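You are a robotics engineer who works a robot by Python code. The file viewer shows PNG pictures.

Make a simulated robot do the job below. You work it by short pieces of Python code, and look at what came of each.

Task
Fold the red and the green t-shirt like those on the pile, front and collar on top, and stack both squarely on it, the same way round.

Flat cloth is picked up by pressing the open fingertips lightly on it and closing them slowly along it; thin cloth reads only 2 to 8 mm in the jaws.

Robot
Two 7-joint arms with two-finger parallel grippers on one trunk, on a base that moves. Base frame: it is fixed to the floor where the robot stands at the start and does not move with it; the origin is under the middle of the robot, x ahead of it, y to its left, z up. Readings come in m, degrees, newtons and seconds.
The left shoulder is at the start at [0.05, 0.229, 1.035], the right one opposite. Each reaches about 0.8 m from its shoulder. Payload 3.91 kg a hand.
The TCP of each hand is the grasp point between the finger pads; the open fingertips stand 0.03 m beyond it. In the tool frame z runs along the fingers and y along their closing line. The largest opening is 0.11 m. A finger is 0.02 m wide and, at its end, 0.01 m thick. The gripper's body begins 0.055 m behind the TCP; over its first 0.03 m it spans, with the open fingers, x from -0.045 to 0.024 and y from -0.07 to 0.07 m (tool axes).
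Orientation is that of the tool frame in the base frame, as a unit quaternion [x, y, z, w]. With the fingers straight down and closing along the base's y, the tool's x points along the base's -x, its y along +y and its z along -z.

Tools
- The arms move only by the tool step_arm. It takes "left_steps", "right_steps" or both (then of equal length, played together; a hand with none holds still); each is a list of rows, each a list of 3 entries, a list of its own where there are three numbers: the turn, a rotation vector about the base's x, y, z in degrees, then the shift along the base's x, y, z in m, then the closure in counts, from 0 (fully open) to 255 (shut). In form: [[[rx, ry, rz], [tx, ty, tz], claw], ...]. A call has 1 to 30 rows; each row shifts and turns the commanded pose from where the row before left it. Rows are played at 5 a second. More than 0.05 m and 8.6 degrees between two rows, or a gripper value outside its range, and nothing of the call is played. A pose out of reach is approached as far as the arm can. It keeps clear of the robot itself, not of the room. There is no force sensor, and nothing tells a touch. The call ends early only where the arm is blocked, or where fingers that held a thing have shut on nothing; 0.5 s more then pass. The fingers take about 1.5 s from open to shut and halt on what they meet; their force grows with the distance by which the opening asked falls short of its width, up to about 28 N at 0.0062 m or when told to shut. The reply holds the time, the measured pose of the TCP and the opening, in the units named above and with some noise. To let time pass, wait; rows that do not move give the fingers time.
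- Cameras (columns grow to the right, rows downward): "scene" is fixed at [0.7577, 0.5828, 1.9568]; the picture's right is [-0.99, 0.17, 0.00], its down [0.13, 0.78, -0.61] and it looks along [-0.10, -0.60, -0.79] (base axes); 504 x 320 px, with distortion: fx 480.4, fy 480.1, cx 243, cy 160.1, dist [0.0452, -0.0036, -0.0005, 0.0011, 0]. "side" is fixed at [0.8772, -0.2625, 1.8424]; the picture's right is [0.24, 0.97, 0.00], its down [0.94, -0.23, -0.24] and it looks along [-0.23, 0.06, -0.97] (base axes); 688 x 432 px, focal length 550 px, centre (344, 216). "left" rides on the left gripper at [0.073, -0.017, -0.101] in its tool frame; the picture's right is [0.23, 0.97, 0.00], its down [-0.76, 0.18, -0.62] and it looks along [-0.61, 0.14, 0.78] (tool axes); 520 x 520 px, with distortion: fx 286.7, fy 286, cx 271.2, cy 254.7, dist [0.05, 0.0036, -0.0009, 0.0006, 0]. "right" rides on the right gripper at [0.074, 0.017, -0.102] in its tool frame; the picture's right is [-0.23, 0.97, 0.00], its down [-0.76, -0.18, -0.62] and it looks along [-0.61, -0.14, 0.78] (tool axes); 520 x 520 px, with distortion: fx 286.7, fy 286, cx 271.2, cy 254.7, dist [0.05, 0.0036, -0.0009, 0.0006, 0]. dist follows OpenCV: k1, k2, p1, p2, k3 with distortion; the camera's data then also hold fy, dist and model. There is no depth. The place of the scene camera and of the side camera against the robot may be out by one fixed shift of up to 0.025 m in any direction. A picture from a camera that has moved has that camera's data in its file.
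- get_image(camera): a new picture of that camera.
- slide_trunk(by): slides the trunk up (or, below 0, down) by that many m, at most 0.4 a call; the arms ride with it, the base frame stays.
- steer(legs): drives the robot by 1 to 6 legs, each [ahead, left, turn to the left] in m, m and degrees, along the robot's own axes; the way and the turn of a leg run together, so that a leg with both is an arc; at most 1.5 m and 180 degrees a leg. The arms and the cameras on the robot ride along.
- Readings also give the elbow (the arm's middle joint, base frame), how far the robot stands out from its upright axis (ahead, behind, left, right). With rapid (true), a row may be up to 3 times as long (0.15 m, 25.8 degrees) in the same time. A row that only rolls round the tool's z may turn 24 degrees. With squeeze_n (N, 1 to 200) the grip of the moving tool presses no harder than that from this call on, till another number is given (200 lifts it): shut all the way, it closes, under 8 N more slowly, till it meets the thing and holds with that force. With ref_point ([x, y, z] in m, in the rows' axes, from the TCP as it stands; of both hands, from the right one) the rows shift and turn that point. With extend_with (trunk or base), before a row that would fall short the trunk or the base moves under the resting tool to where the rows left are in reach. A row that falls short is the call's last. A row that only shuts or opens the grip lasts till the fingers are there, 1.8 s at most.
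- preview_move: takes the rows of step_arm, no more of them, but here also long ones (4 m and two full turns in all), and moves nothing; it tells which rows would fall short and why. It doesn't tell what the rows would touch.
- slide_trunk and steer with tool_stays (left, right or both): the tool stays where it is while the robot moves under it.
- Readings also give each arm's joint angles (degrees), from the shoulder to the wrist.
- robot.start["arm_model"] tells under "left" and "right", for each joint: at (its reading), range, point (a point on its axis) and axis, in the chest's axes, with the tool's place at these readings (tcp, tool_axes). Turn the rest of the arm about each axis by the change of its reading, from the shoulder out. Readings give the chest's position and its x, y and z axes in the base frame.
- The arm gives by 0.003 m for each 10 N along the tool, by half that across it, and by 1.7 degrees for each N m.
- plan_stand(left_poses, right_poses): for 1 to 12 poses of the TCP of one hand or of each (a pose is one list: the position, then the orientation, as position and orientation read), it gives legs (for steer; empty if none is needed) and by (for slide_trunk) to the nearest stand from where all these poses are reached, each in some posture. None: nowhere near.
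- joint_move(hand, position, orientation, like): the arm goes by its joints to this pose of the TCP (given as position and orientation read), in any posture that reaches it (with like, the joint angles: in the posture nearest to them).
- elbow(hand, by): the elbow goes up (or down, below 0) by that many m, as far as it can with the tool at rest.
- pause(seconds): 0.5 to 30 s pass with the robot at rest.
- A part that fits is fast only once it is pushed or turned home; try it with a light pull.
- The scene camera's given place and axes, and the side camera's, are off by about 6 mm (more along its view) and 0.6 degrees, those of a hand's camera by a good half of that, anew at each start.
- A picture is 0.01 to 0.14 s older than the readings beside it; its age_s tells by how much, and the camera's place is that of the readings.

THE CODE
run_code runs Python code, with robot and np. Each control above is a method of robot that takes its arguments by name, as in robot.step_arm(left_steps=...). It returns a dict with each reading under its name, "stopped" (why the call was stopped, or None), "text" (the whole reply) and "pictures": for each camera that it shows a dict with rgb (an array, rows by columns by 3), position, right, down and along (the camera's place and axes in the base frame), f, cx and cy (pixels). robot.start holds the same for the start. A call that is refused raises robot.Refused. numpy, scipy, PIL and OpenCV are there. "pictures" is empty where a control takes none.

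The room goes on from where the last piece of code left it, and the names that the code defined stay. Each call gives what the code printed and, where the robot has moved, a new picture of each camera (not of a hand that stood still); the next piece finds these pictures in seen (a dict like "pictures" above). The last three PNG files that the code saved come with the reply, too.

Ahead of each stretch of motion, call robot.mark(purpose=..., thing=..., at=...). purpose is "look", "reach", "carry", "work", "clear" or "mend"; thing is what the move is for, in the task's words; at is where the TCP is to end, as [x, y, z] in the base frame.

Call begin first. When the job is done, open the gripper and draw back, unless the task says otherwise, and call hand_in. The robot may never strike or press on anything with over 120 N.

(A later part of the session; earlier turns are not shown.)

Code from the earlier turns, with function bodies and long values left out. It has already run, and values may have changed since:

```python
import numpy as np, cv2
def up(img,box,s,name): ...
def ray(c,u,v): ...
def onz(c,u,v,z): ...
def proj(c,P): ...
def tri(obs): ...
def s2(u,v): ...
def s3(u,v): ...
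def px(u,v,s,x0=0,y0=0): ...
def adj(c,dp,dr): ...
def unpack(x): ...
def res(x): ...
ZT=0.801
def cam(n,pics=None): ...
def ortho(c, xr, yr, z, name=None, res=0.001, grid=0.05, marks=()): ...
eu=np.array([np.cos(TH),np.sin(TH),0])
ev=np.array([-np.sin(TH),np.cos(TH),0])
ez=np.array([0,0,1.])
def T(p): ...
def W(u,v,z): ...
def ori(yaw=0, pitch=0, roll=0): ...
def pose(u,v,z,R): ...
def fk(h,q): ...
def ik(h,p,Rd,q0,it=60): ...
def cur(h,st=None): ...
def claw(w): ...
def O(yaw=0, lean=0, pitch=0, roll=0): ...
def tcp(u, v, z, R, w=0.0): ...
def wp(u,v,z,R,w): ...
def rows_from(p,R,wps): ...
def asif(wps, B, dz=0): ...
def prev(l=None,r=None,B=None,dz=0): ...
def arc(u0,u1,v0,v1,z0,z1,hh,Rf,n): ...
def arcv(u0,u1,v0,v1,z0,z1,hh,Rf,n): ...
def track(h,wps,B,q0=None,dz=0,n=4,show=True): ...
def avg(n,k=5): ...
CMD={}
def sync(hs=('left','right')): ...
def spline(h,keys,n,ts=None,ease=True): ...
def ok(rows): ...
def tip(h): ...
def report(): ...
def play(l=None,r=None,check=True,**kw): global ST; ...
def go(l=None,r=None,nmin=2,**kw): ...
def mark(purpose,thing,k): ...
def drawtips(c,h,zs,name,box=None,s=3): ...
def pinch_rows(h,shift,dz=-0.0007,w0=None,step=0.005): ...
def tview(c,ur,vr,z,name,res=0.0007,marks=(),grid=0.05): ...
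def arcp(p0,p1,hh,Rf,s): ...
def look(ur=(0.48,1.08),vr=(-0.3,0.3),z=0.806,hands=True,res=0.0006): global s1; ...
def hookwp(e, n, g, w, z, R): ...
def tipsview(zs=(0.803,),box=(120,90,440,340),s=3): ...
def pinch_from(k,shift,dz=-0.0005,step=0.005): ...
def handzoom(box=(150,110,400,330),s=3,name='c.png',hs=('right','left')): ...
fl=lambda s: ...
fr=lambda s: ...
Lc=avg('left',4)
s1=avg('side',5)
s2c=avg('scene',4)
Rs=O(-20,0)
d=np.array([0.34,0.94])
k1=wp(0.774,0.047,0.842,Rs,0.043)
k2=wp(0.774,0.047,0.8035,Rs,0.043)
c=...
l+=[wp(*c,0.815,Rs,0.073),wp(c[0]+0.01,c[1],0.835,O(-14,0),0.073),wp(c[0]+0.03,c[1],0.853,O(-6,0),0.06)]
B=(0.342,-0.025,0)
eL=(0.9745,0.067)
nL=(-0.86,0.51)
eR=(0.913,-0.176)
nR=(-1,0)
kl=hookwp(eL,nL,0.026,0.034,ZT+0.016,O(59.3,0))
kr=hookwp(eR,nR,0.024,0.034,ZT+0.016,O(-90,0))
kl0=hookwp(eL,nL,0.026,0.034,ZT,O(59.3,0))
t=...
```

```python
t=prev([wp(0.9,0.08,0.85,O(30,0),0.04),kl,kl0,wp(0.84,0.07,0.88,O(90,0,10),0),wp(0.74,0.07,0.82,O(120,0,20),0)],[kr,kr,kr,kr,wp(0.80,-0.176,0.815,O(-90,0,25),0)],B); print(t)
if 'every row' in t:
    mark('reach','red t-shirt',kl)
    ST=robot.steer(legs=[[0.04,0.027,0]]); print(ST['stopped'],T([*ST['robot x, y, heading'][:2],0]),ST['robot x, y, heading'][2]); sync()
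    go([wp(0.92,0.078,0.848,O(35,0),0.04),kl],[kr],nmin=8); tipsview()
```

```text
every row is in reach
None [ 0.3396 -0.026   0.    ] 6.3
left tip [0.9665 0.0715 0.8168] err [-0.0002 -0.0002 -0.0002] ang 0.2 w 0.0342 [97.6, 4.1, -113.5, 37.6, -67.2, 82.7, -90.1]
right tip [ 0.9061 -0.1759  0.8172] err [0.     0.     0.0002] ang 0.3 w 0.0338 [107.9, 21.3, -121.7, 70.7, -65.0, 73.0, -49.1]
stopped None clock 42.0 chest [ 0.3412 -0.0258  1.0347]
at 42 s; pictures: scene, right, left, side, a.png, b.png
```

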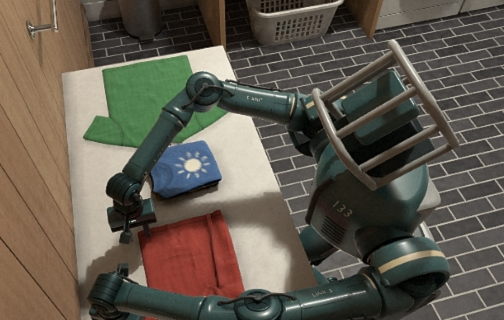

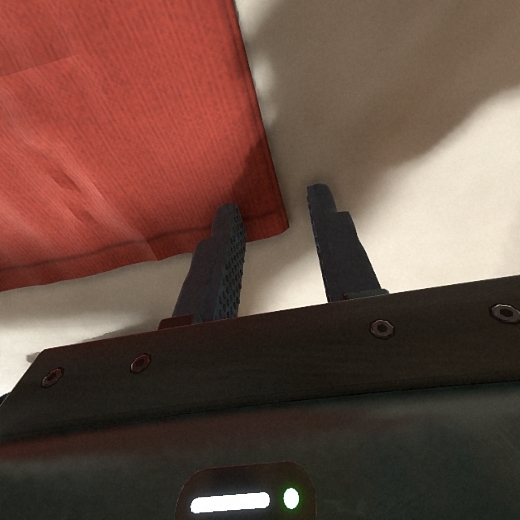

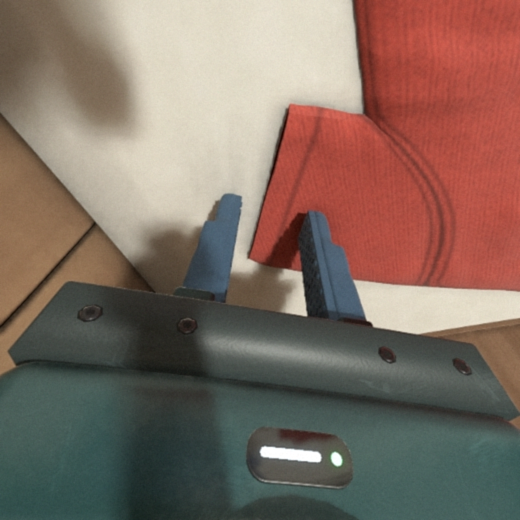

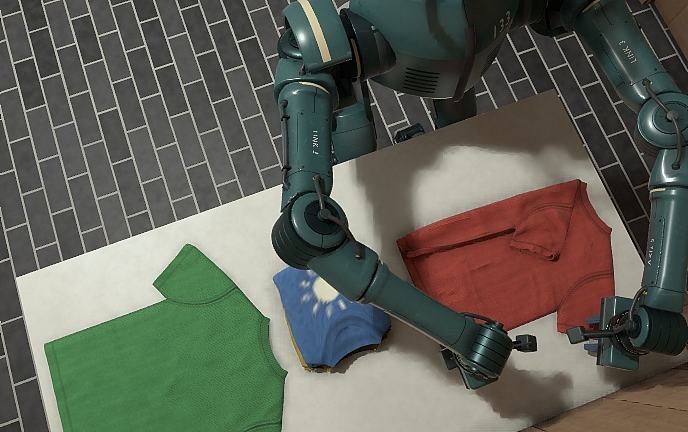

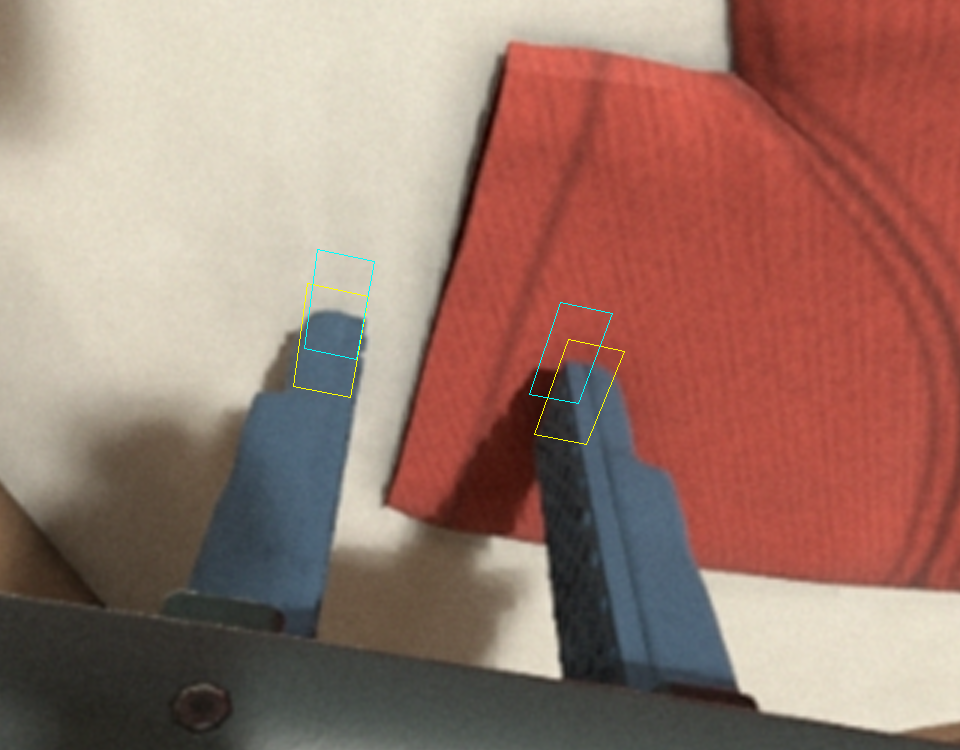

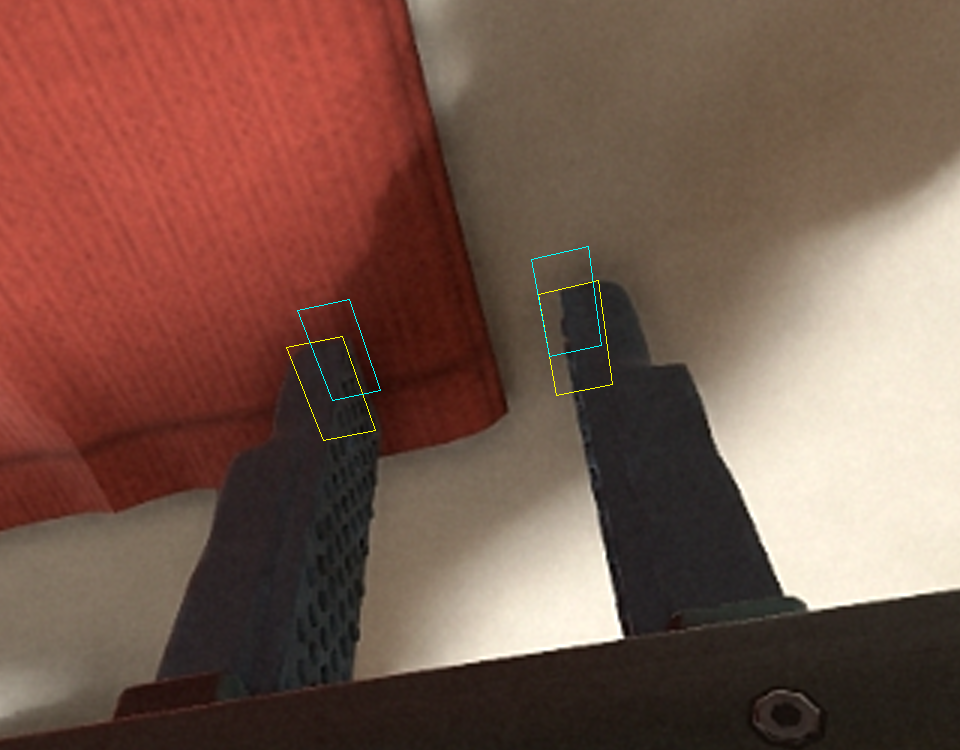

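```python
def lag(h): return float((cur(h)[0]-CMD[h][0])[2])
def touch(kl=None,kr=None,n=3,want=0.0022,maxd=0.006):
    play(spline('left',[kl],n) if kl else None,spline('right',[kr],n) if kr else None)
    hs=[h for h,k in(('left',kl),('right',kr)) if k]; tot=0
    while tot<maxd and any(lag(h)<0.0011 for h in hs):
        a={h:[(CMD[h][0]-ez*(0.002 if lag(h)<0.0011 else 0),CMD[h][1],CMD[h][2])] for h in hs}; tot+=0.002
        play(a.get('left'),a.get('right'))
    return {h:float(np.clip(lag(h)-want-0.0005,-0.0015,0.004)) for h in hs}
kl=wp(0.9625,0.0745,ZT,O(59.3,0),0.034); kr=wp(0.9055,-0.179,ZT,O(-90,0),0.034)
mark('reach','red t-shirt',kl)
dz=touch(kl,kr); print(dz)
play(pinch_from(CMD['left'],0.014*W(-0.86,0.51,0),dz['left']),pinch_from(CMD['right'],-0.014*eu,dz['right']))
look(hands=False); handzoom()
```

```text
left tip [0.9626 0.0747 0.8023] err [0.0001 0.0001 0.0013] ang 0.3 w 0.0342 [96.8, 5.6, -113.8, 40.5, -67.9, 80.7, -88.9]
right tip [ 0.9051 -0.1779  0.8044] err [-0.0005  0.0009  0.0034] ang 0.4 w 0.0338 [106.6, 21.6, -122.1, 71.0, -65.8, 71.6, -49.0]
stopped None clock 43.0 chest [ 0.3406 -0.0258  1.0352]
{'left': -0.0014000000000000323, 'right': 0.0006999999999999585}
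left tip [0.9512 0.0813 0.8026] err [ 0.0006 -0.0004  0.003 ] ang 0.3 w 0.004 [99.4, 9.3, -116.5, 48.7, -66.3, 78.0, -85.7]
right tip [ 0.8926 -0.1786  0.8046] err [0.0008 0.0003 0.0029] ang 0.6 w 0.0032 [108.0, 23.3, -122.5, 75.6, -66.8, 70.7, -46.3]
stopped None clock 44.4 chest [ 0.3405 -0.0259  1.0342]
at 44 s; pictures: scene, right, left, side, a.png, c.png
```

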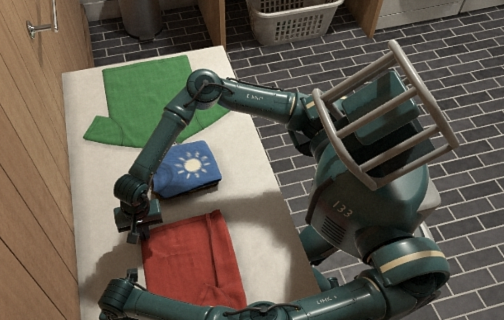

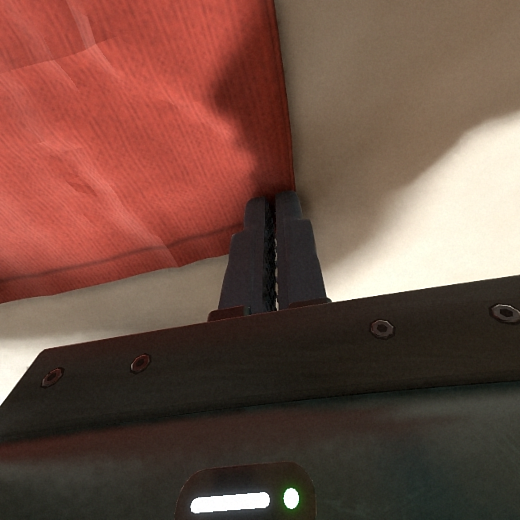

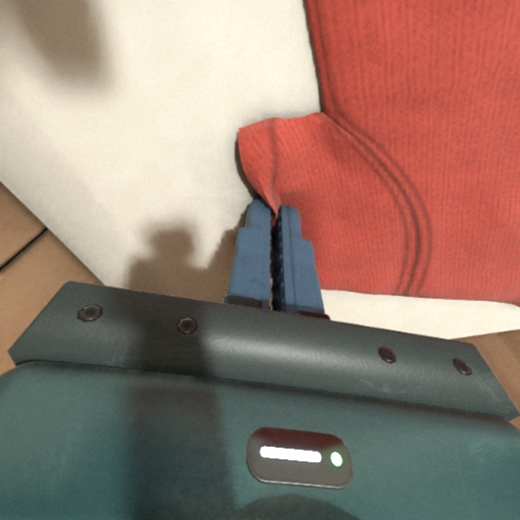

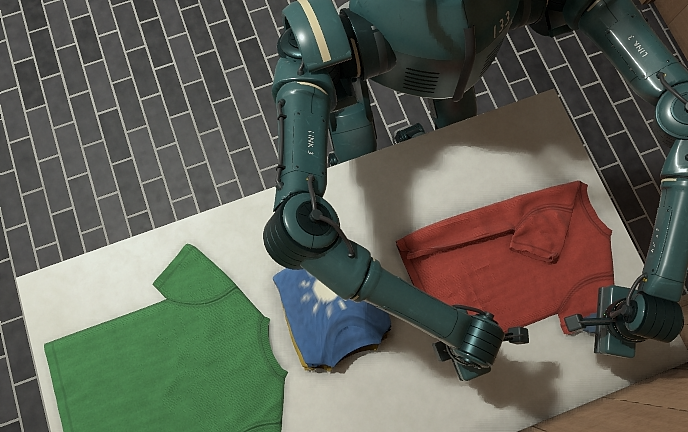

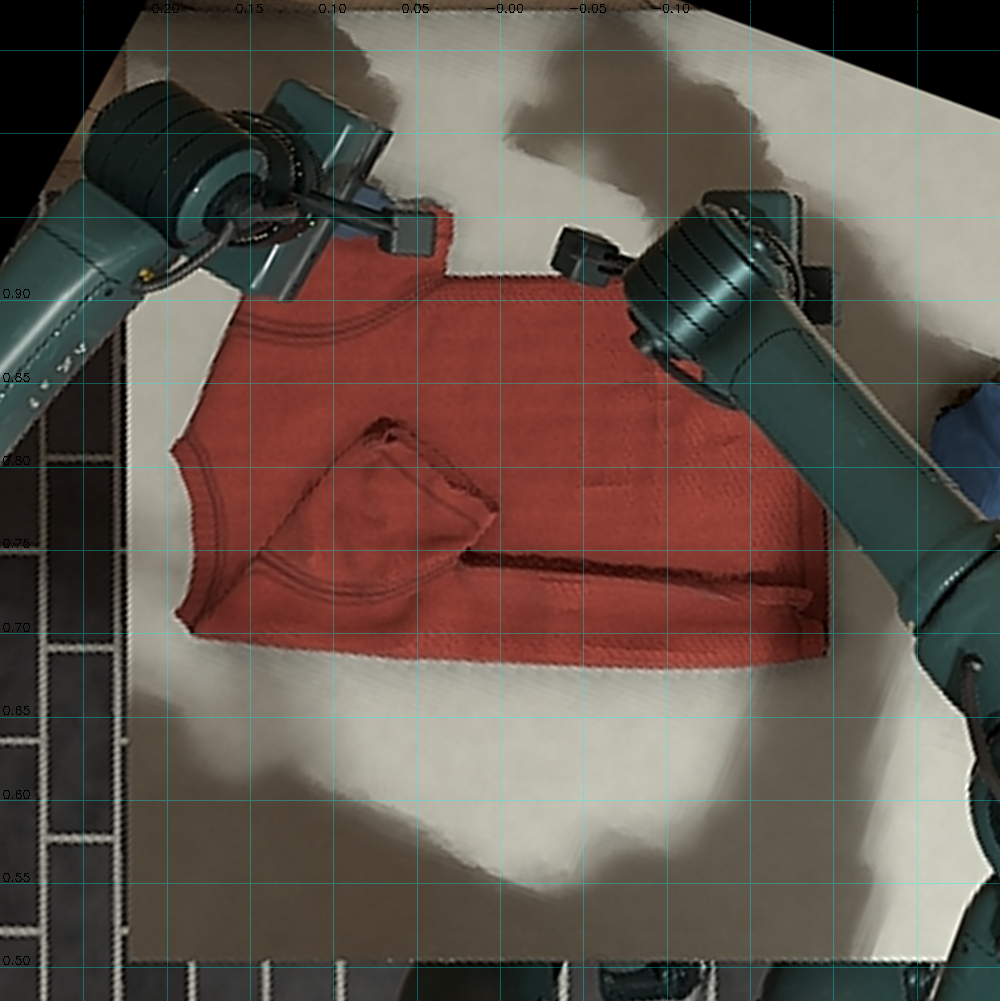

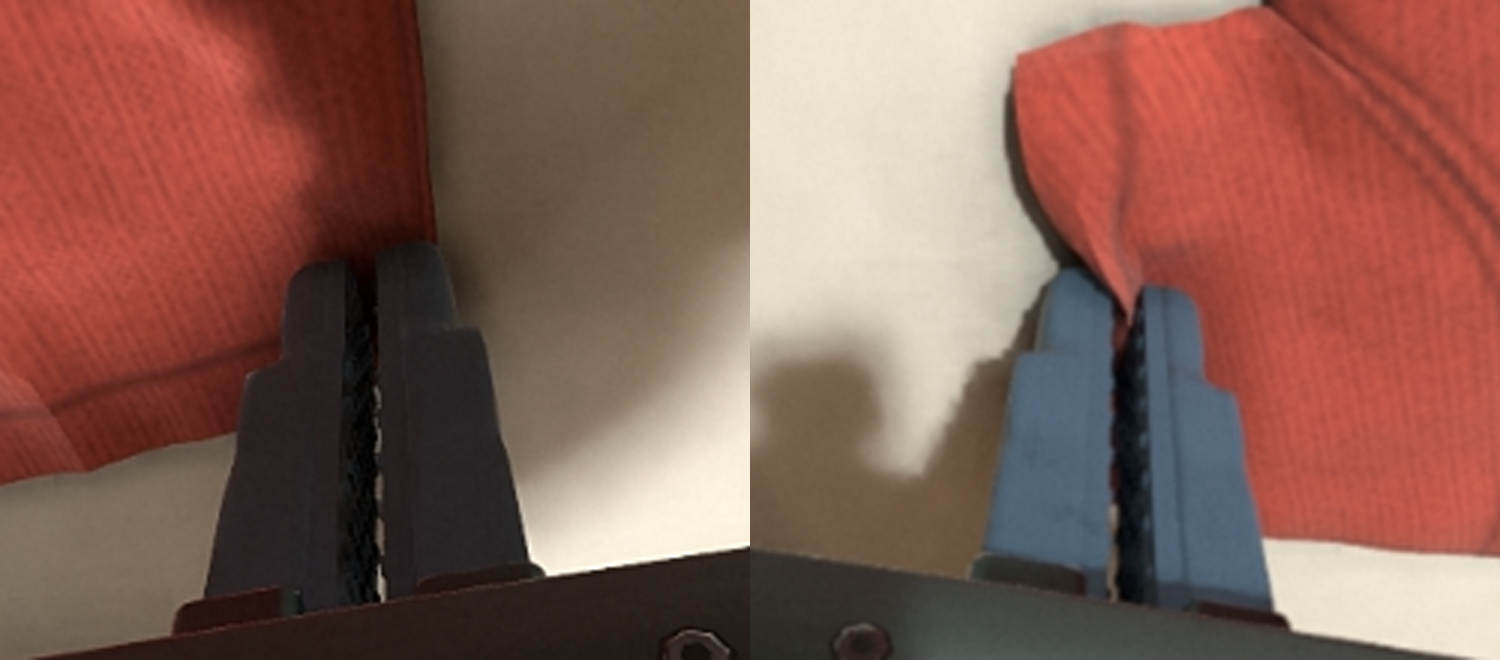

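```python
fl=lambda s:arcp((0.9506,0.0817,0.803),(0.760,0.083,0.824),0.072,lambda s:O(59.3+61*s,0,20*s),s)
fr=lambda s:arcp((0.8918,-0.179,0.804),(0.815,-0.178,0.815),0.024,lambda s:O(-90,0,25*s),s)
N=14
mark('work','red t-shirt',fl(1))
play([fl(i/N) for i in range(1,N+1)],[fr(i/N) for i in range(1,N+1)])
look()
```

```text
left tip [0.7599 0.0828 0.8271] err [-0.     -0.0002 -0.0004] ang 0.1 w 0.0025 [124.5, 28.8, -127.1, 125.1, -96.7, 58.4, 34.2]
right tip [ 0.8149 -0.1776  0.8174] err [-0.0001  0.0003 -0.0001] ang 0.3 w 0.0032 [117.8, 37.7, -125.9, 119.9, -106.7, 59.3, -4.0]
stopped None clock 47.6 chest [ 0.341  -0.026   1.0348]
at 48 s; pictures: scene, right, left, side, a.png, b.png
```

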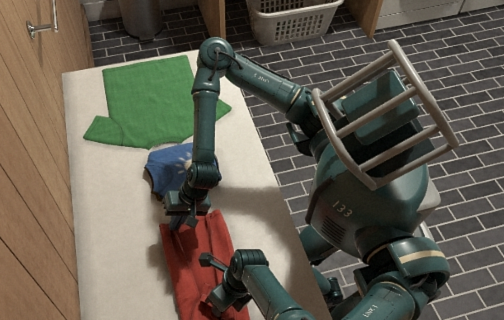

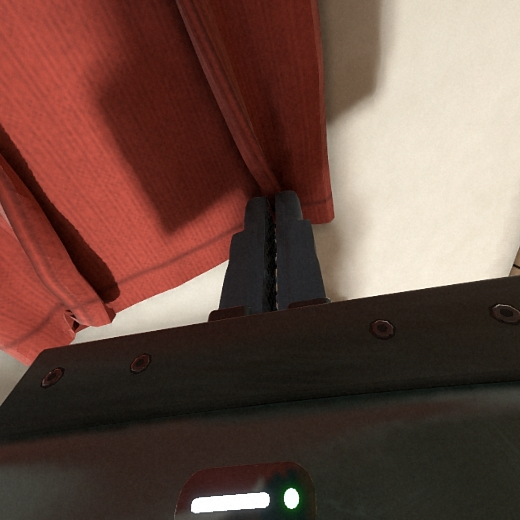

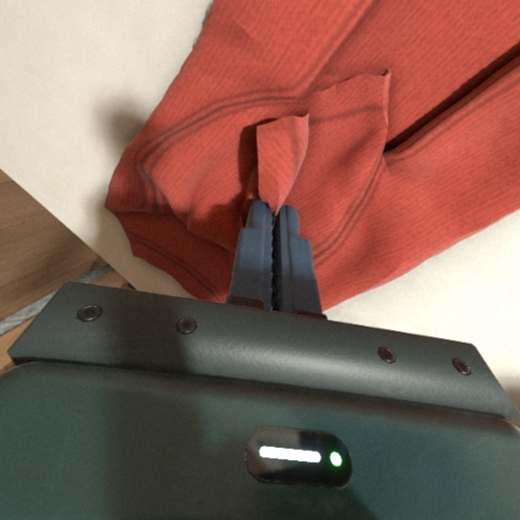

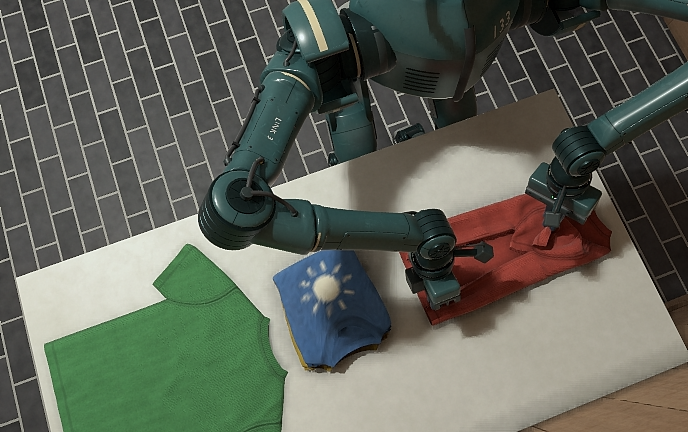

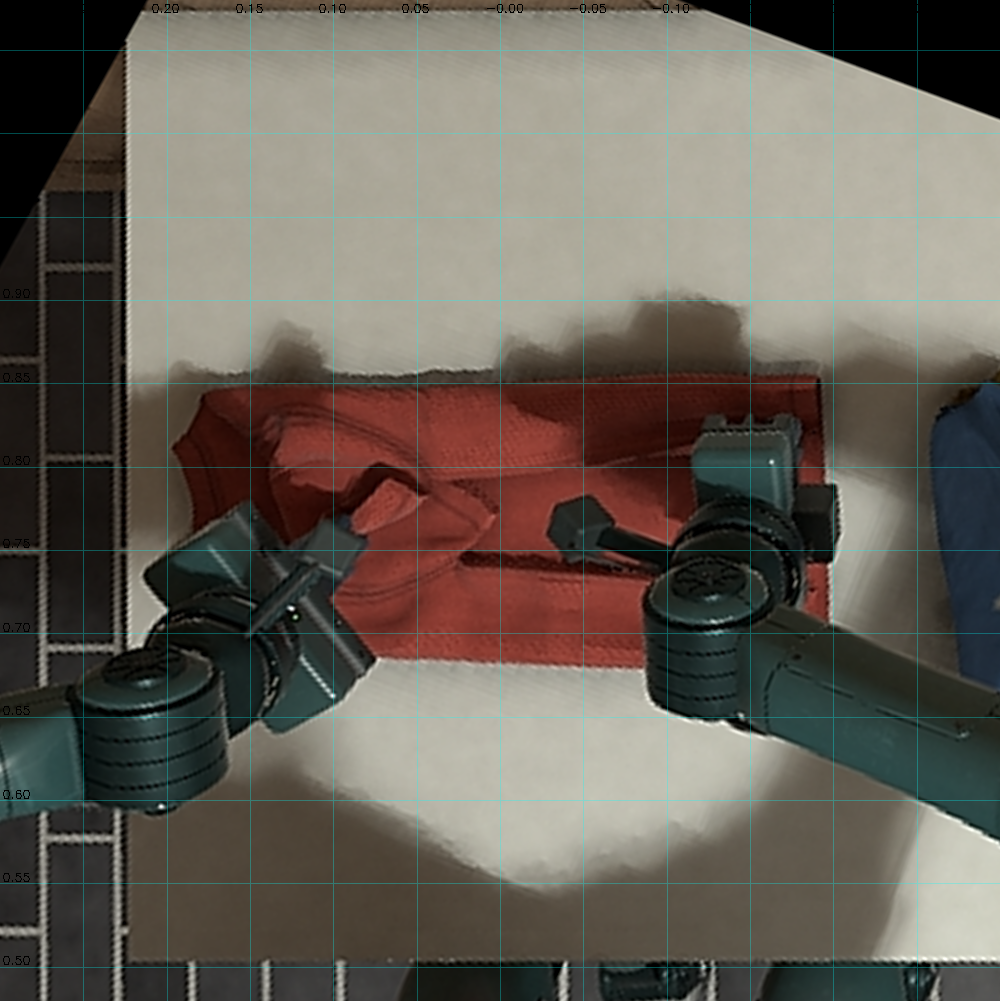

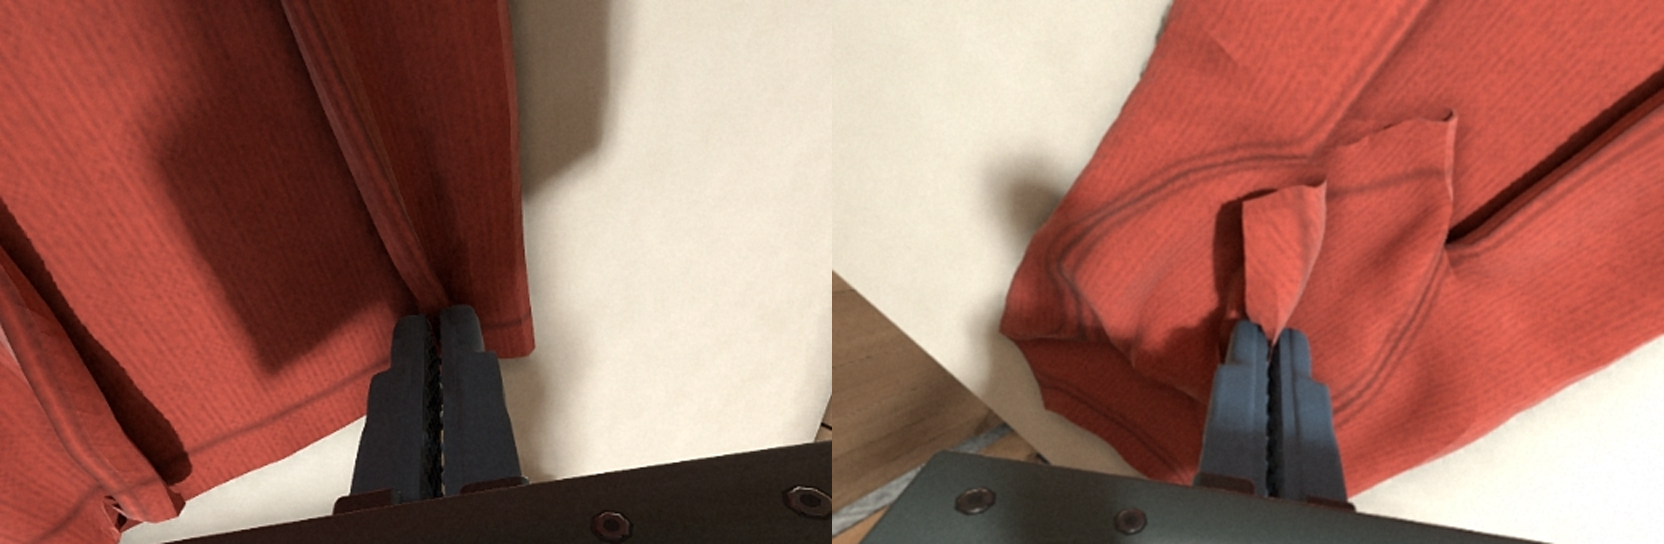

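```python
Rl=CMD['left'][1];Rr_=CMD['right'][1]
l=[wp(0.755,0.082,0.822,Rl,0),wp(0.750,0.081,0.820,Rl,0),wp(0.750,0.081,0.819,Rl,0),wp(0.750,0.081,0.818,Rl,0.014),wp(0.748,0.080,0.817,Rl,0.026),wp(0.745,0.078,0.816,Rl,0.034),wp(0.745,0.078,0.816,Rl,0.034)]
r=[wp(0.808,-0.178,0.814,Rr_,0),wp(0.801,-0.178,0.813,Rr_,0),wp(0.801,-0.178,0.812,Rr_,0),wp(0.801,-0.178,0.811,Rr_,0.014),wp(0.799,-0.178,0.810,Rr_,0.026),wp(0.796,-0.178,0.809,Rr_,0.034),wp(0.796,-0.178,0.809,Rr_,0.034)]
for i in range(1,5):
    k=i/4
    l.append(wp(0.745-0.05*k,0.078-0.02*k,0.816+0.004*k,O(120.3,0,20-12*k),0.034)); r.append(wp(0.796-0.04*k,-0.178,0.809+0.004*k,O(-90,0,25-15*k),0.034))
for i in range(1,4):
    k=i/3
    l.append(wp(0.695-0.005*k,0.058-0.01*k,0.82+0.06*k,O(120.3-15*k,0,8-8*k),0.034)); r.append(wp(0.756-0.02*k,-0.178-0.015*k,0.813+0.055*k,O(-90+15*k,0,10-10*k),0.034))
mark('clear','red t-shirt',l[-1])
play(l,r); look()
```

```text
left tip [0.6898 0.0479 0.8807] err [-0.0002  0.      0.0007] ang 0.2 w 0.0346 [124.3, 27.7, -113.0, 119.5, -65.5, 71.4, 7.0]
right tip [ 0.7358 -0.1932  0.8691] err [-0.0003 -0.0002  0.0011] ang 0.2 w 0.0338 [122.9, 42.5, -118.5, 116.7, -70.5, 75.4, -39.7]
stopped None clock 51.0 chest [ 0.341  -0.0261  1.0349]
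at 51 s; pictures: scene, right, left, side, a.png, b.png
```

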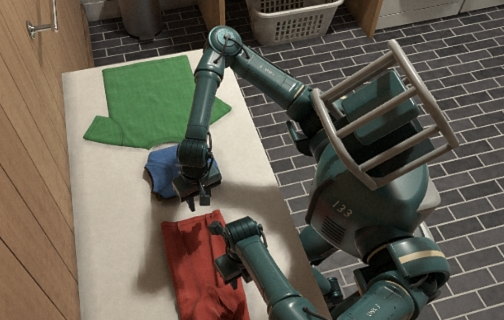

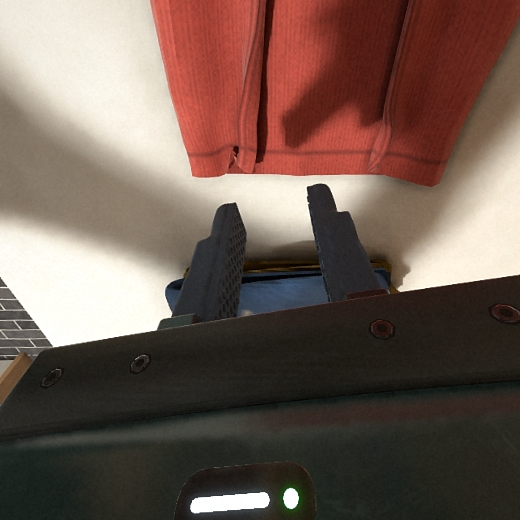

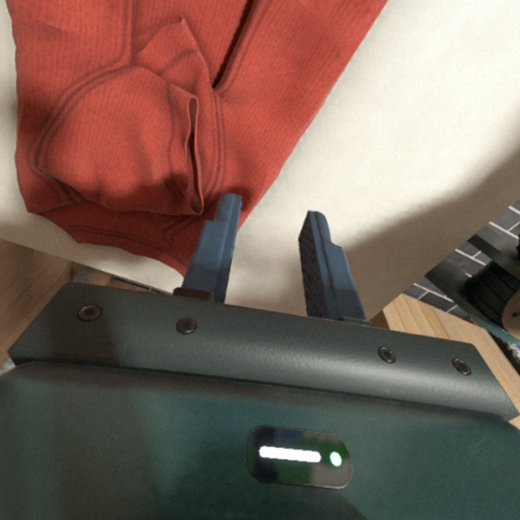

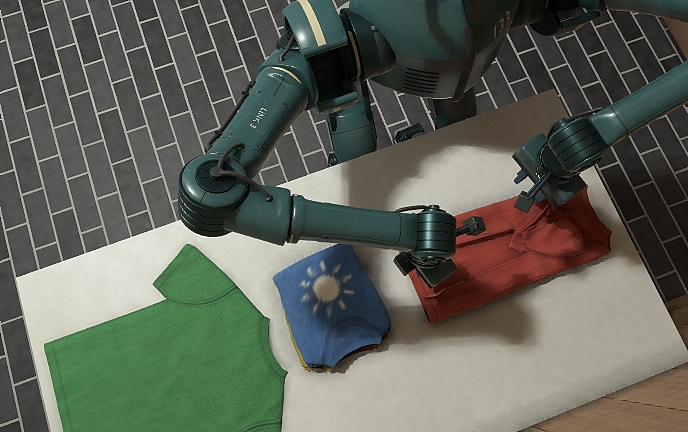

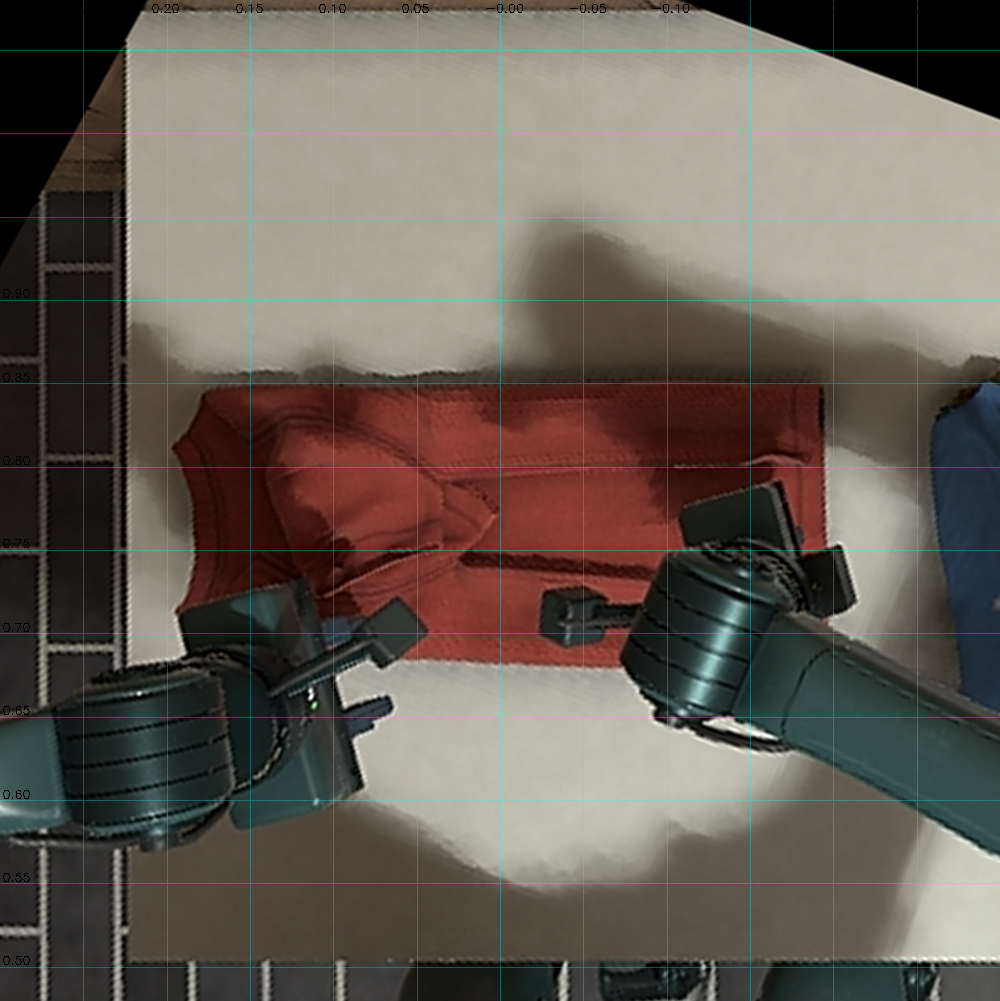

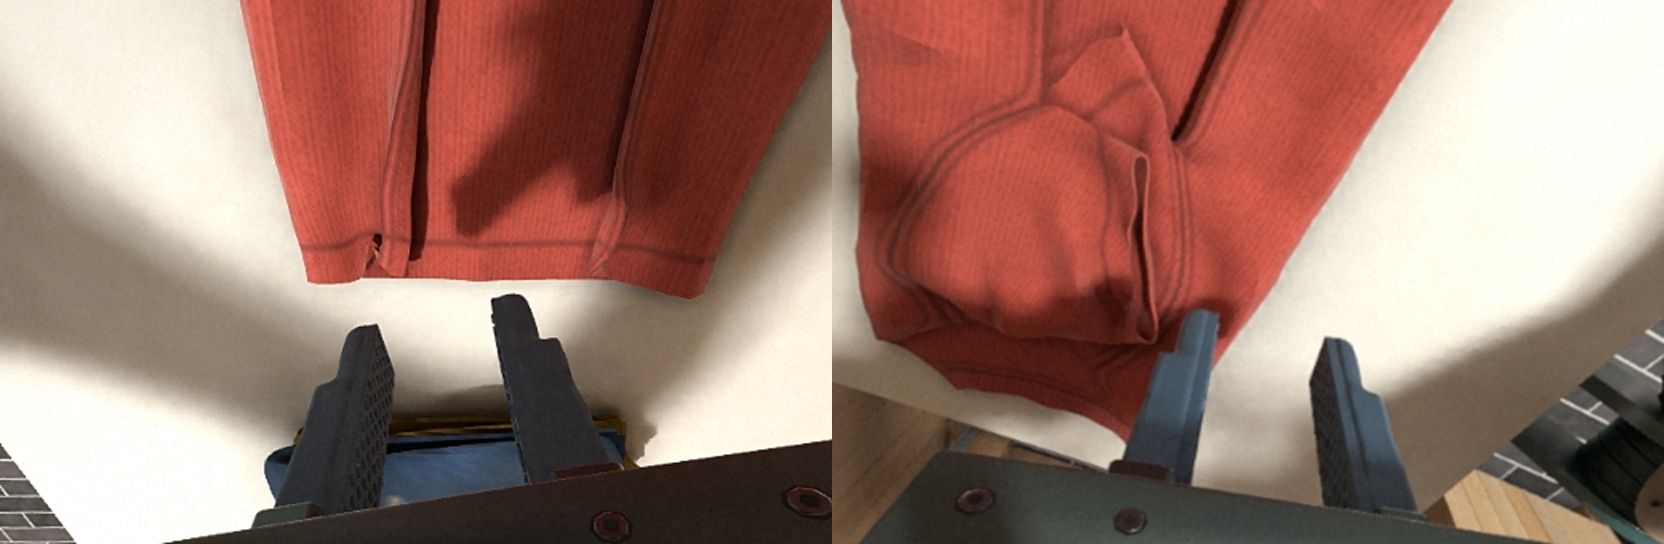

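```python
def half(uL,uR,v0,v1,yL,lnL,lnR,r0,r1,z1=0.832,hh=0.11):
    fl=lambda s:arcq(uL,v0,v1,0.805,z1,hh,O(yL,lnL,0,r0+(r1-r0)*s),s)
    fr=lambda s:arcq(uR,v0,v1,0.805,z1,hh,O(0,lnR,0,r0+(r1-r0)*s),s)
    return fl,fr
def arcq(u,v0,v1,z0,z1,hh,R,s):
    a=np.pi*s; k=(1-np.cos(a))/2; k=0.7*k+0.3*s
    return wp(u,v0+(v1-v0)*k,z0+(z1-z0)*k+hh*np.sin(a),R,0)
for Bv in(-0.085,-0.10):
  for yL,lnL,lnR in[(180,0,10),(180,0,18),(0,0,22),(0,8,30)]:
    fl,fr=half(0.834,0.699,-0.17,0.145,yL,lnL,lnR,12,-15)
    l=[wp(0.78,-0.06,0.88,O((105+yL)/2,0),0.04),wp(0.834,-0.18,0.84,O(yL,lnL,0,12),0.04)]+[fl(i/8) for i in range(9)]
    r=[wp(0.71,-0.22,0.87,O(-35,0),0.04),wp(0.699,-0.18,0.84,O(0,lnR,0,12),0.04)]+[fr(i/8) for i in range(9)]
    print(Bv,yL,lnL,lnR,prev(l,r,(0.34,Bv,0))[:420],'\n')
```

```text
-0.085 180 0 10 right hand would fall short: row 9, 10, 11 (row 9: the arm would meet the robot's body; short by 0.004 m and 0.0 degrees; no clear posture reaches the last pose from here; it does with the base -0.141 m ahead and 0.141 to the left; with extend_with the robot looks for a place from which the rows are in reach) 

-0.085 180 0 18 right hand would fall short: row 9, 10, 11 (row 9: the arm would meet the robot's body; short by 0.008 m and 0.0 degrees; no clear posture reaches the last pose from here; it does with the base 0.0 m ahead and 0.3 to the left; with extend_with the robot looks for a place from which the rows are in reach) 

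-0.085 0 0 22 right hand would fall short: row 9, 10, 11 (row 9: the arm would meet the robot's body; short by 0.008 m and 0.0 degrees; no clear posture reaches the last pose from here; it does with the base 0.0 m ahead and 0.3 to the left; with extend_with the robot looks for a place from which the rows are in reach) 

-0.085 0 8 30 right hand would fall short: row 2, 10, 11 (row 2: joint 4 at its end (1 is at the shoulder); short by 0.004 m and 3.0 degrees; no clear posture reaches the last pose from here; it does with the base 0.0 m ahead and 0.1 to the left and the trunk moved by 0.15; with extend_with the robot looks for a place from which the rows are in reach) 

-0.1 180 0 10 right hand would fall short: row 9, 10, 11 (row 9: the arm would meet the robot's body; short by 0.017 m and 1.0 degrees; no clear posture reaches the last pose from here; it does with the base 0.141 m ahead and 0.141 to the left; with extend_with the robot looks for a place from which the rows are in reach) 

-0.1 180 0 18 right hand would fall short: row 9, 10, 11 (row 9: the arm would meet the robot's body; short by 0.018 m and 1.0 degrees; no clear posture reaches the last pose from here; it does with the base -0.141 m ahead and 0.141 to the left and the trunk moved by -0.15; with extend_with the robot looks for a place from which the rows are in reach) 

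-0.1 0 0 22 right hand would fall short: row 9, 10, 11 (row 9: joint 2 at its end (1 is at the shoulder); short by 0.007 m and 0.0 degrees; no clear posture reaches the last pose from here; it does with the base 0.0 m ahead and 0.3 to the left; with extend_with the robot looks for a place from which the rows are in reach) 

-0.1 0 8 30 right hand would fall short: row 9, 10, 11 (row 9: joint 2 at its end (1 is at the shoulder); short by 0.01 m and 1.0 degrees; no clear posture reaches the last pose from here; it does with the base 0.0 m ahead and 0.1 to the left and the trunk moved by 0.15; with extend_with the robot looks for a place from which the rows are in reach)
at 51 s; pictures: scene, side
```

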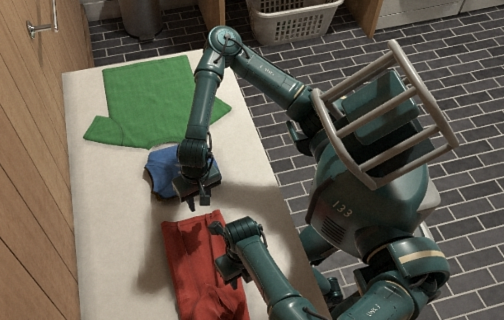

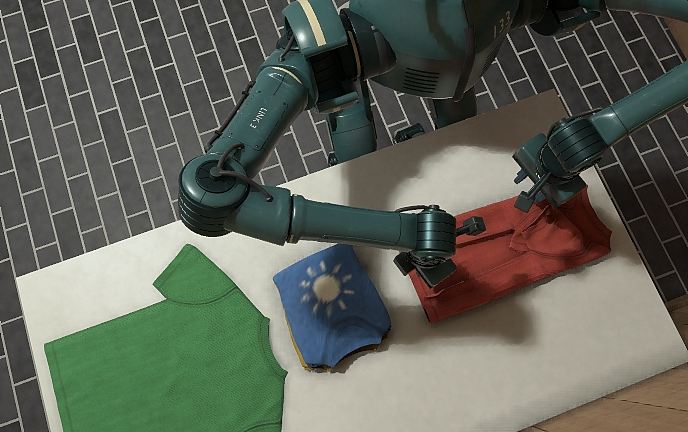

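```python
import itertools,re
def short(t): return 'OK' if 'every row is in reach' in t else ' | '.join(re.findall(r'(\w+ hand would fall short: row [\d, ]+\(row \d+: [^;]*; short by [\d.]+ m and [\d.]+ degrees)',t)).replace(' hand would fall short','')
for Bv,(yL,lnL,lnR),r1 in itertools.product((-0.026,-0.05,-0.065),[(180,0,6),(180,0,0),(0,0,20)],(0,-12)):
    fl,fr=half(0.834,0.699,-0.17,0.145,yL,lnL,lnR,12,r1)
    l=[wp(0.78,-0.06,0.88,O((105+yL)/2,0),0.04),wp(0.834,-0.18,0.84,O(yL,lnL,0,12),0.04)]+[fl(i/8) for i in range(9)]
    r=[wp(0.71,-0.22,0.87,O(-35,0),0.04),wp(0.699,-0.18,0.84,O(0,lnR,0,12),0.04)]+[fr(i/8) for i in range(9)]
    print(Bv,yL,lnL,lnR,r1,short(prev(l,r,(0.34,Bv,0))))
```

```text
-0.026 180 0 6 0 left: row 2, 3 (row 2: joint 2 at its end (1 is at the shoulder); short by 0.026 m and 7.0 degrees
-0.026 180 0 6 -12 left: row 2, 3 (row 2: joint 2 at its end (1 is at the shoulder); short by 0.026 m and 7.0 degrees
-0.026 180 0 0 0 left: row 2, 3 (row 2: joint 2 at its end (1 is at the shoulder); short by 0.026 m and 7.0 degrees
-0.026 180 0 0 -12 left: row 2, 3 (row 2: joint 2 at its end (1 is at the shoulder); short by 0.026 m and 7.0 degrees | right: row 11 (row 11: joint 2 at its end (1 is at the shoulder); short by 0.007 m and 0.0 degrees
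-0.026 0 0 20 0 left: row 2, 3 (row 2: joint 2 at its end (1 is at the shoulder); short by 0.028 m and 11.0 degrees
-0.026 0 0 20 -12 left: row 2, 3 (row 2: joint 2 at its end (1 is at the shoulder); short by 0.028 m and 11.0 degrees | right: row 11 (row 11: joint 2 at its end (1 is at the shoulder); short by 0.006 m and 0.0 degrees
-0.05 180 0 6 0 left: row 2, 3 (row 2: joint 2 at its end (1 is at the shoulder); short by 0.009 m and 2.0 degrees
-0.05 180 0 6 -12 left: row 2, 3 (row 2: joint 2 at its end (1 is at the shoulder); short by 0.009 m and 2.0 degrees | right: row 11 (row 11: joint 2 at its end (1 is at the shoulder); short by 0.039 m and 3.0 degrees
-0.05 180 0 0 0 left: row 2, 3 (row 2: joint 2 at its end (1 is at the shoulder); short by 0.009 m and 2.0 degrees
-0.05 180 0 0 -12 left: row 2, 3 (row 2: joint 2 at its end (1 is at the shoulder); short by 0.009 m and 2.0 degrees | right: row 11 (row 11: joint 2 at its end (1 is at the shoulder); short by 0.042 m and 3.0 degrees
-0.05 0 0 20 0 left: row 2, 3 (row 2: joint 2 at its end (1 is at the shoulder); short by 0.009 m and 3.0 degrees
-0.05 0 0 20 -12 left: row 2, 3 (row 2: joint 2 at its end (1 is at the shoulder); short by 0.009 m and 3.0 degrees | right: row 11 (row 11: joint 2 at its end (1 is at the shoulder); short by 0.041 m and 3.0 degrees
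-0.065 180 0 6 0 OK
-0.065 180 0 6 -12 right: row 10, 11 (row 10: joint 2 at its end (1 is at the shoulder); short by 0.011 m and 1.0 degrees
-0.065 180 0 0 0 OK
-0.065 180 0 0 -12 right: row 10, 11 (row 10: joint 2 at its end (1 is at the shoulder); short by 0.014 m and 1.0 degrees
-0.065 0 0 20 0 OK
-0.065 0 0 20 -12 right: row 10, 11 (row 10: joint 2 at its end (1 is at the shoulder); short by 0.013 m and 1.0 degrees
at 51 s; pictures: scene, side
```

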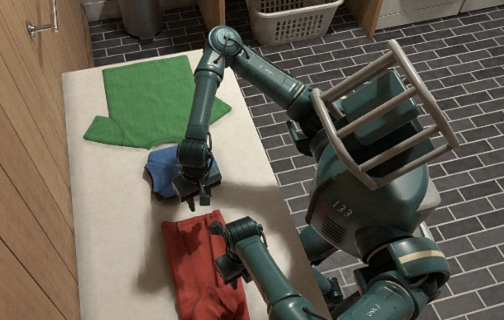

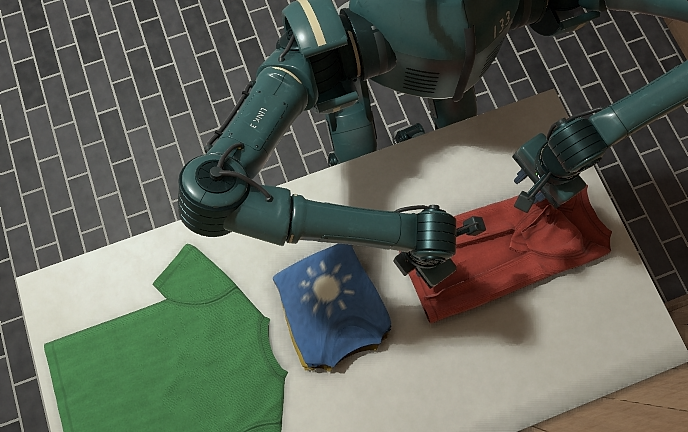

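```python
uL,uR=0.833,0.701
RL=O(180,0,0,12); RR=O(0,4,0,12)
kl=wp(uL,-0.187,0.822,RL,0.04); kr=wp(uR,-0.188,0.822,RR,0.04)
mark('reach','red t-shirt',kl)
ST=robot.steer(legs=[[0.0,-0.048,0]]); print(ST['stopped'],T([*ST['robot x, y, heading'][:2],0]),ST['robot x, y, heading'][2]); sync()
ts=np.array([0,0.45,0.8,1])
l=spline('left',[wp(0.80,-0.05,0.88,O(145,0,0,4),0.04),wp(uL,-0.16,0.86,O(176,0,0,10),0.04),kl],16,ts)
r=spline('right',[wp(0.705,-0.22,0.868,O(-32,2,0,5),0.04),wp(uR,-0.195,0.85,O(-4,4,0,10),0.04),kr],16,ts)
play(l,r); tipsview()
```

```text
None [ 0.3398 -0.0767  0.    ] 6.1
left tip [ 0.8326 -0.1854  0.8269] err [-0.0005  0.0016 -0.0005] ang 0.3 w 0.0407 [101.9, -23.2, -114.8, 41.0, -66.3, 90.1, 59.6]
right tip [ 0.7013 -0.1867  0.8279] err [ 0.0002  0.0014 -0.0002] ang 0.4 w 0.04 [111.9, 45.9, -112.6, 128.1, -83.9, 63.3, -100.6]
stopped None clock 55.7 chest [ 0.341  -0.0739  1.0354]
at 56 s; pictures: scene, right, left, side, a.png, b.png
```

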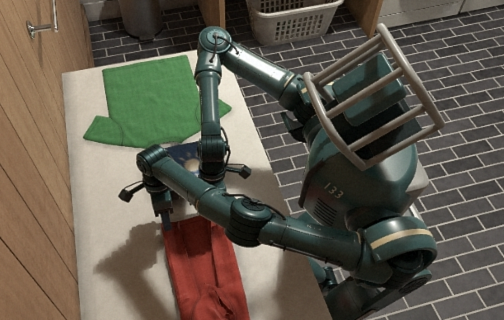

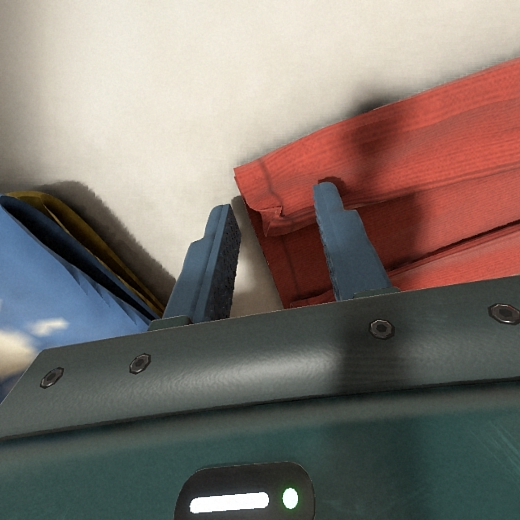

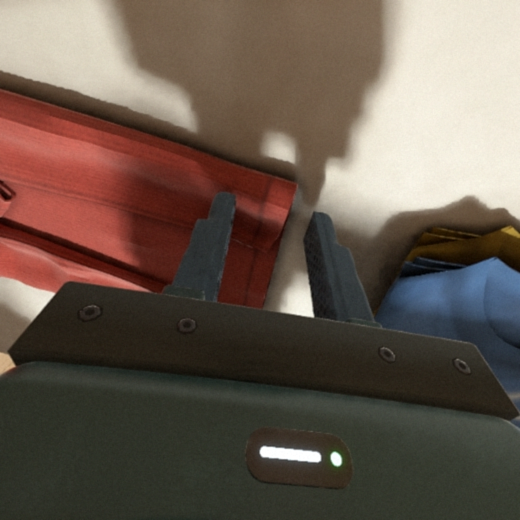

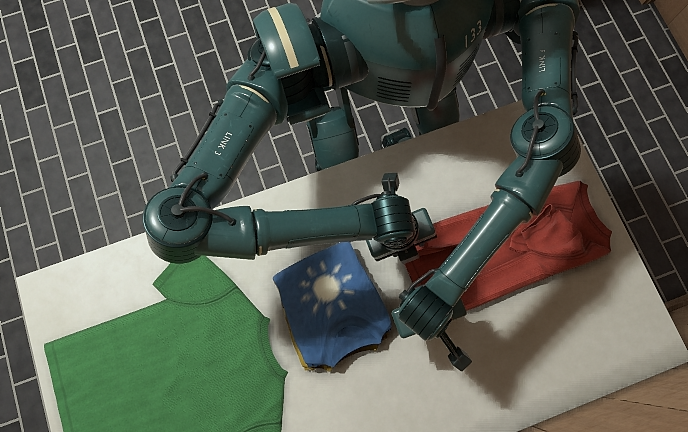

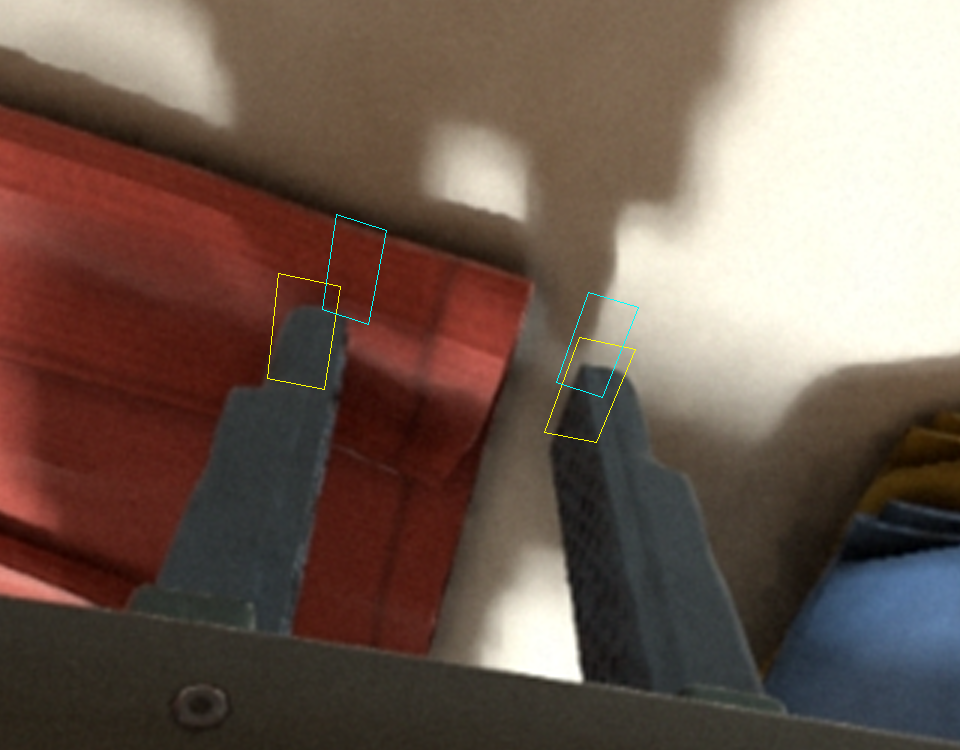

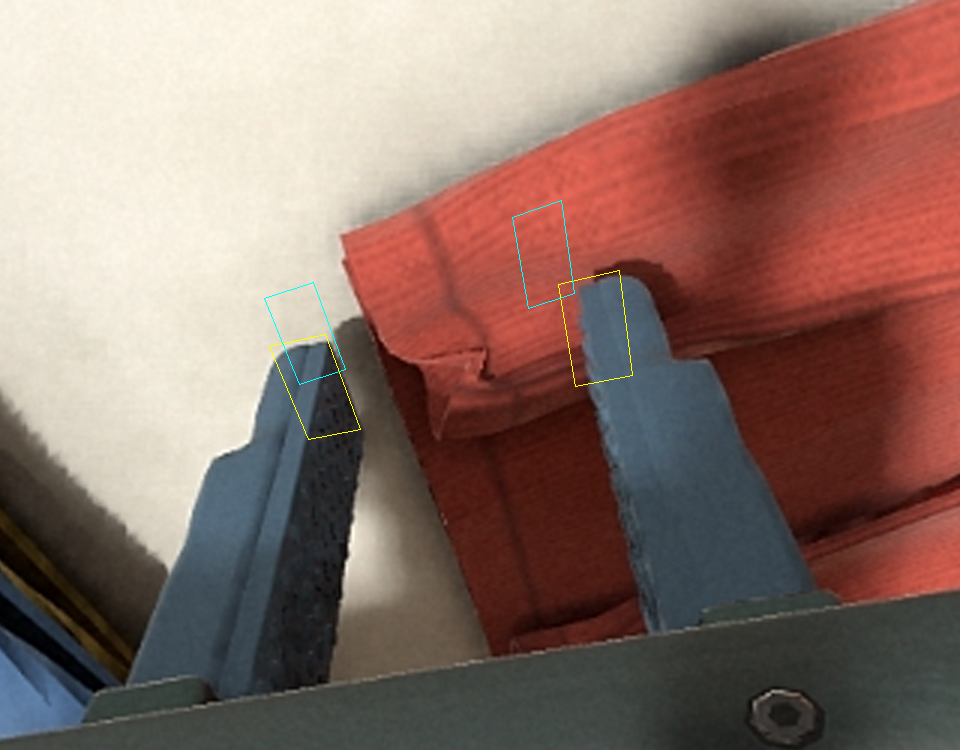

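```python
uL,uR=0.831,0.700
kl=wp(uL,-0.186,ZT-0.001,RL,0.04); kr=wp(uR,-0.187,ZT,RR,0.04)
mark('reach','red t-shirt',kl)
dz=touch(kl,kr,n=4); print(dz)
def pinch_tilt(h,shift,dz,rise=0.002,step=0.005):
    p,R,w=CMD[h]; s=abs(R.as_matrix()[2,1])
    ws=list(np.linspace(w,0.014,max(2,int(round((w-0.014)/step))+1))[1:])+[0,0,0]
    out=[]
    for x in ws:
        k=min(1,(w-x)/(w-0.007))
        out.append((p+k*np.array(shift)+ez*(dz-s*k*(w-0.007)/2+rise*k**3),R,x))
    return out
play(pinch_tilt('left',0.013*ev,dz['left']),pinch_tilt('right',0.013*ev,dz['right']))
look(hands=False); handzoom()
```

```text
left tip [ 0.8312 -0.1849  0.8073] err [0.0001 0.0012 0.0019] ang 0.4 w 0.0403 [100.1, -23.0, -115.9, 42.0, -67.2, 88.0, 60.5]
right tip [ 0.6998 -0.1856  0.808 ] err [-0.0004  0.0015  0.0009] ang 0.4 w 0.04 [109.3, 45.3, -114.1, 128.3, -87.8, 61.4, -99.0]
stopped None clock 56.8 chest [ 0.3405 -0.0738  1.0356]
left tip [ 0.8312 -0.1849  0.8072] err [0.0001 0.0012 0.0018] ang 0.4 w 0.0403 [100.1, -22.9, -115.9, 42.0, -67.2, 87.9, 60.5]
right tip [ 0.6998 -0.1857  0.8079] err [-0.0004  0.0015  0.0028] ang 0.6 w 0.0396 [109.3, 45.2, -114.1, 128.4, -87.9, 61.5, -98.9]
stopped None clock 57.1 chest [ 0.3405 -0.0739  1.0356]
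{'left': -0.0008501319832759568, 'right': 0.00013902829425530786}
left tip [ 0.831  -0.1722  0.8046] err [-0.      0.0008  0.0014] ang 0.1 w 0.0054 [100.8, -20.2, -116.0, 46.3, -67.4, 87.0, 61.7]
right tip [ 0.7006 -0.1732  0.8059] err [0.0004 0.0007 0.002 ] ang 0.4 w 0.005 [108.5, 42.8, -113.4, 127.5, -88.4, 60.9, -97.2]
stopped None clock 58.8 chest [ 0.3405 -0.0741  1.0354]
at 59 s; pictures: scene, right, left, side, a.png, c.png
```

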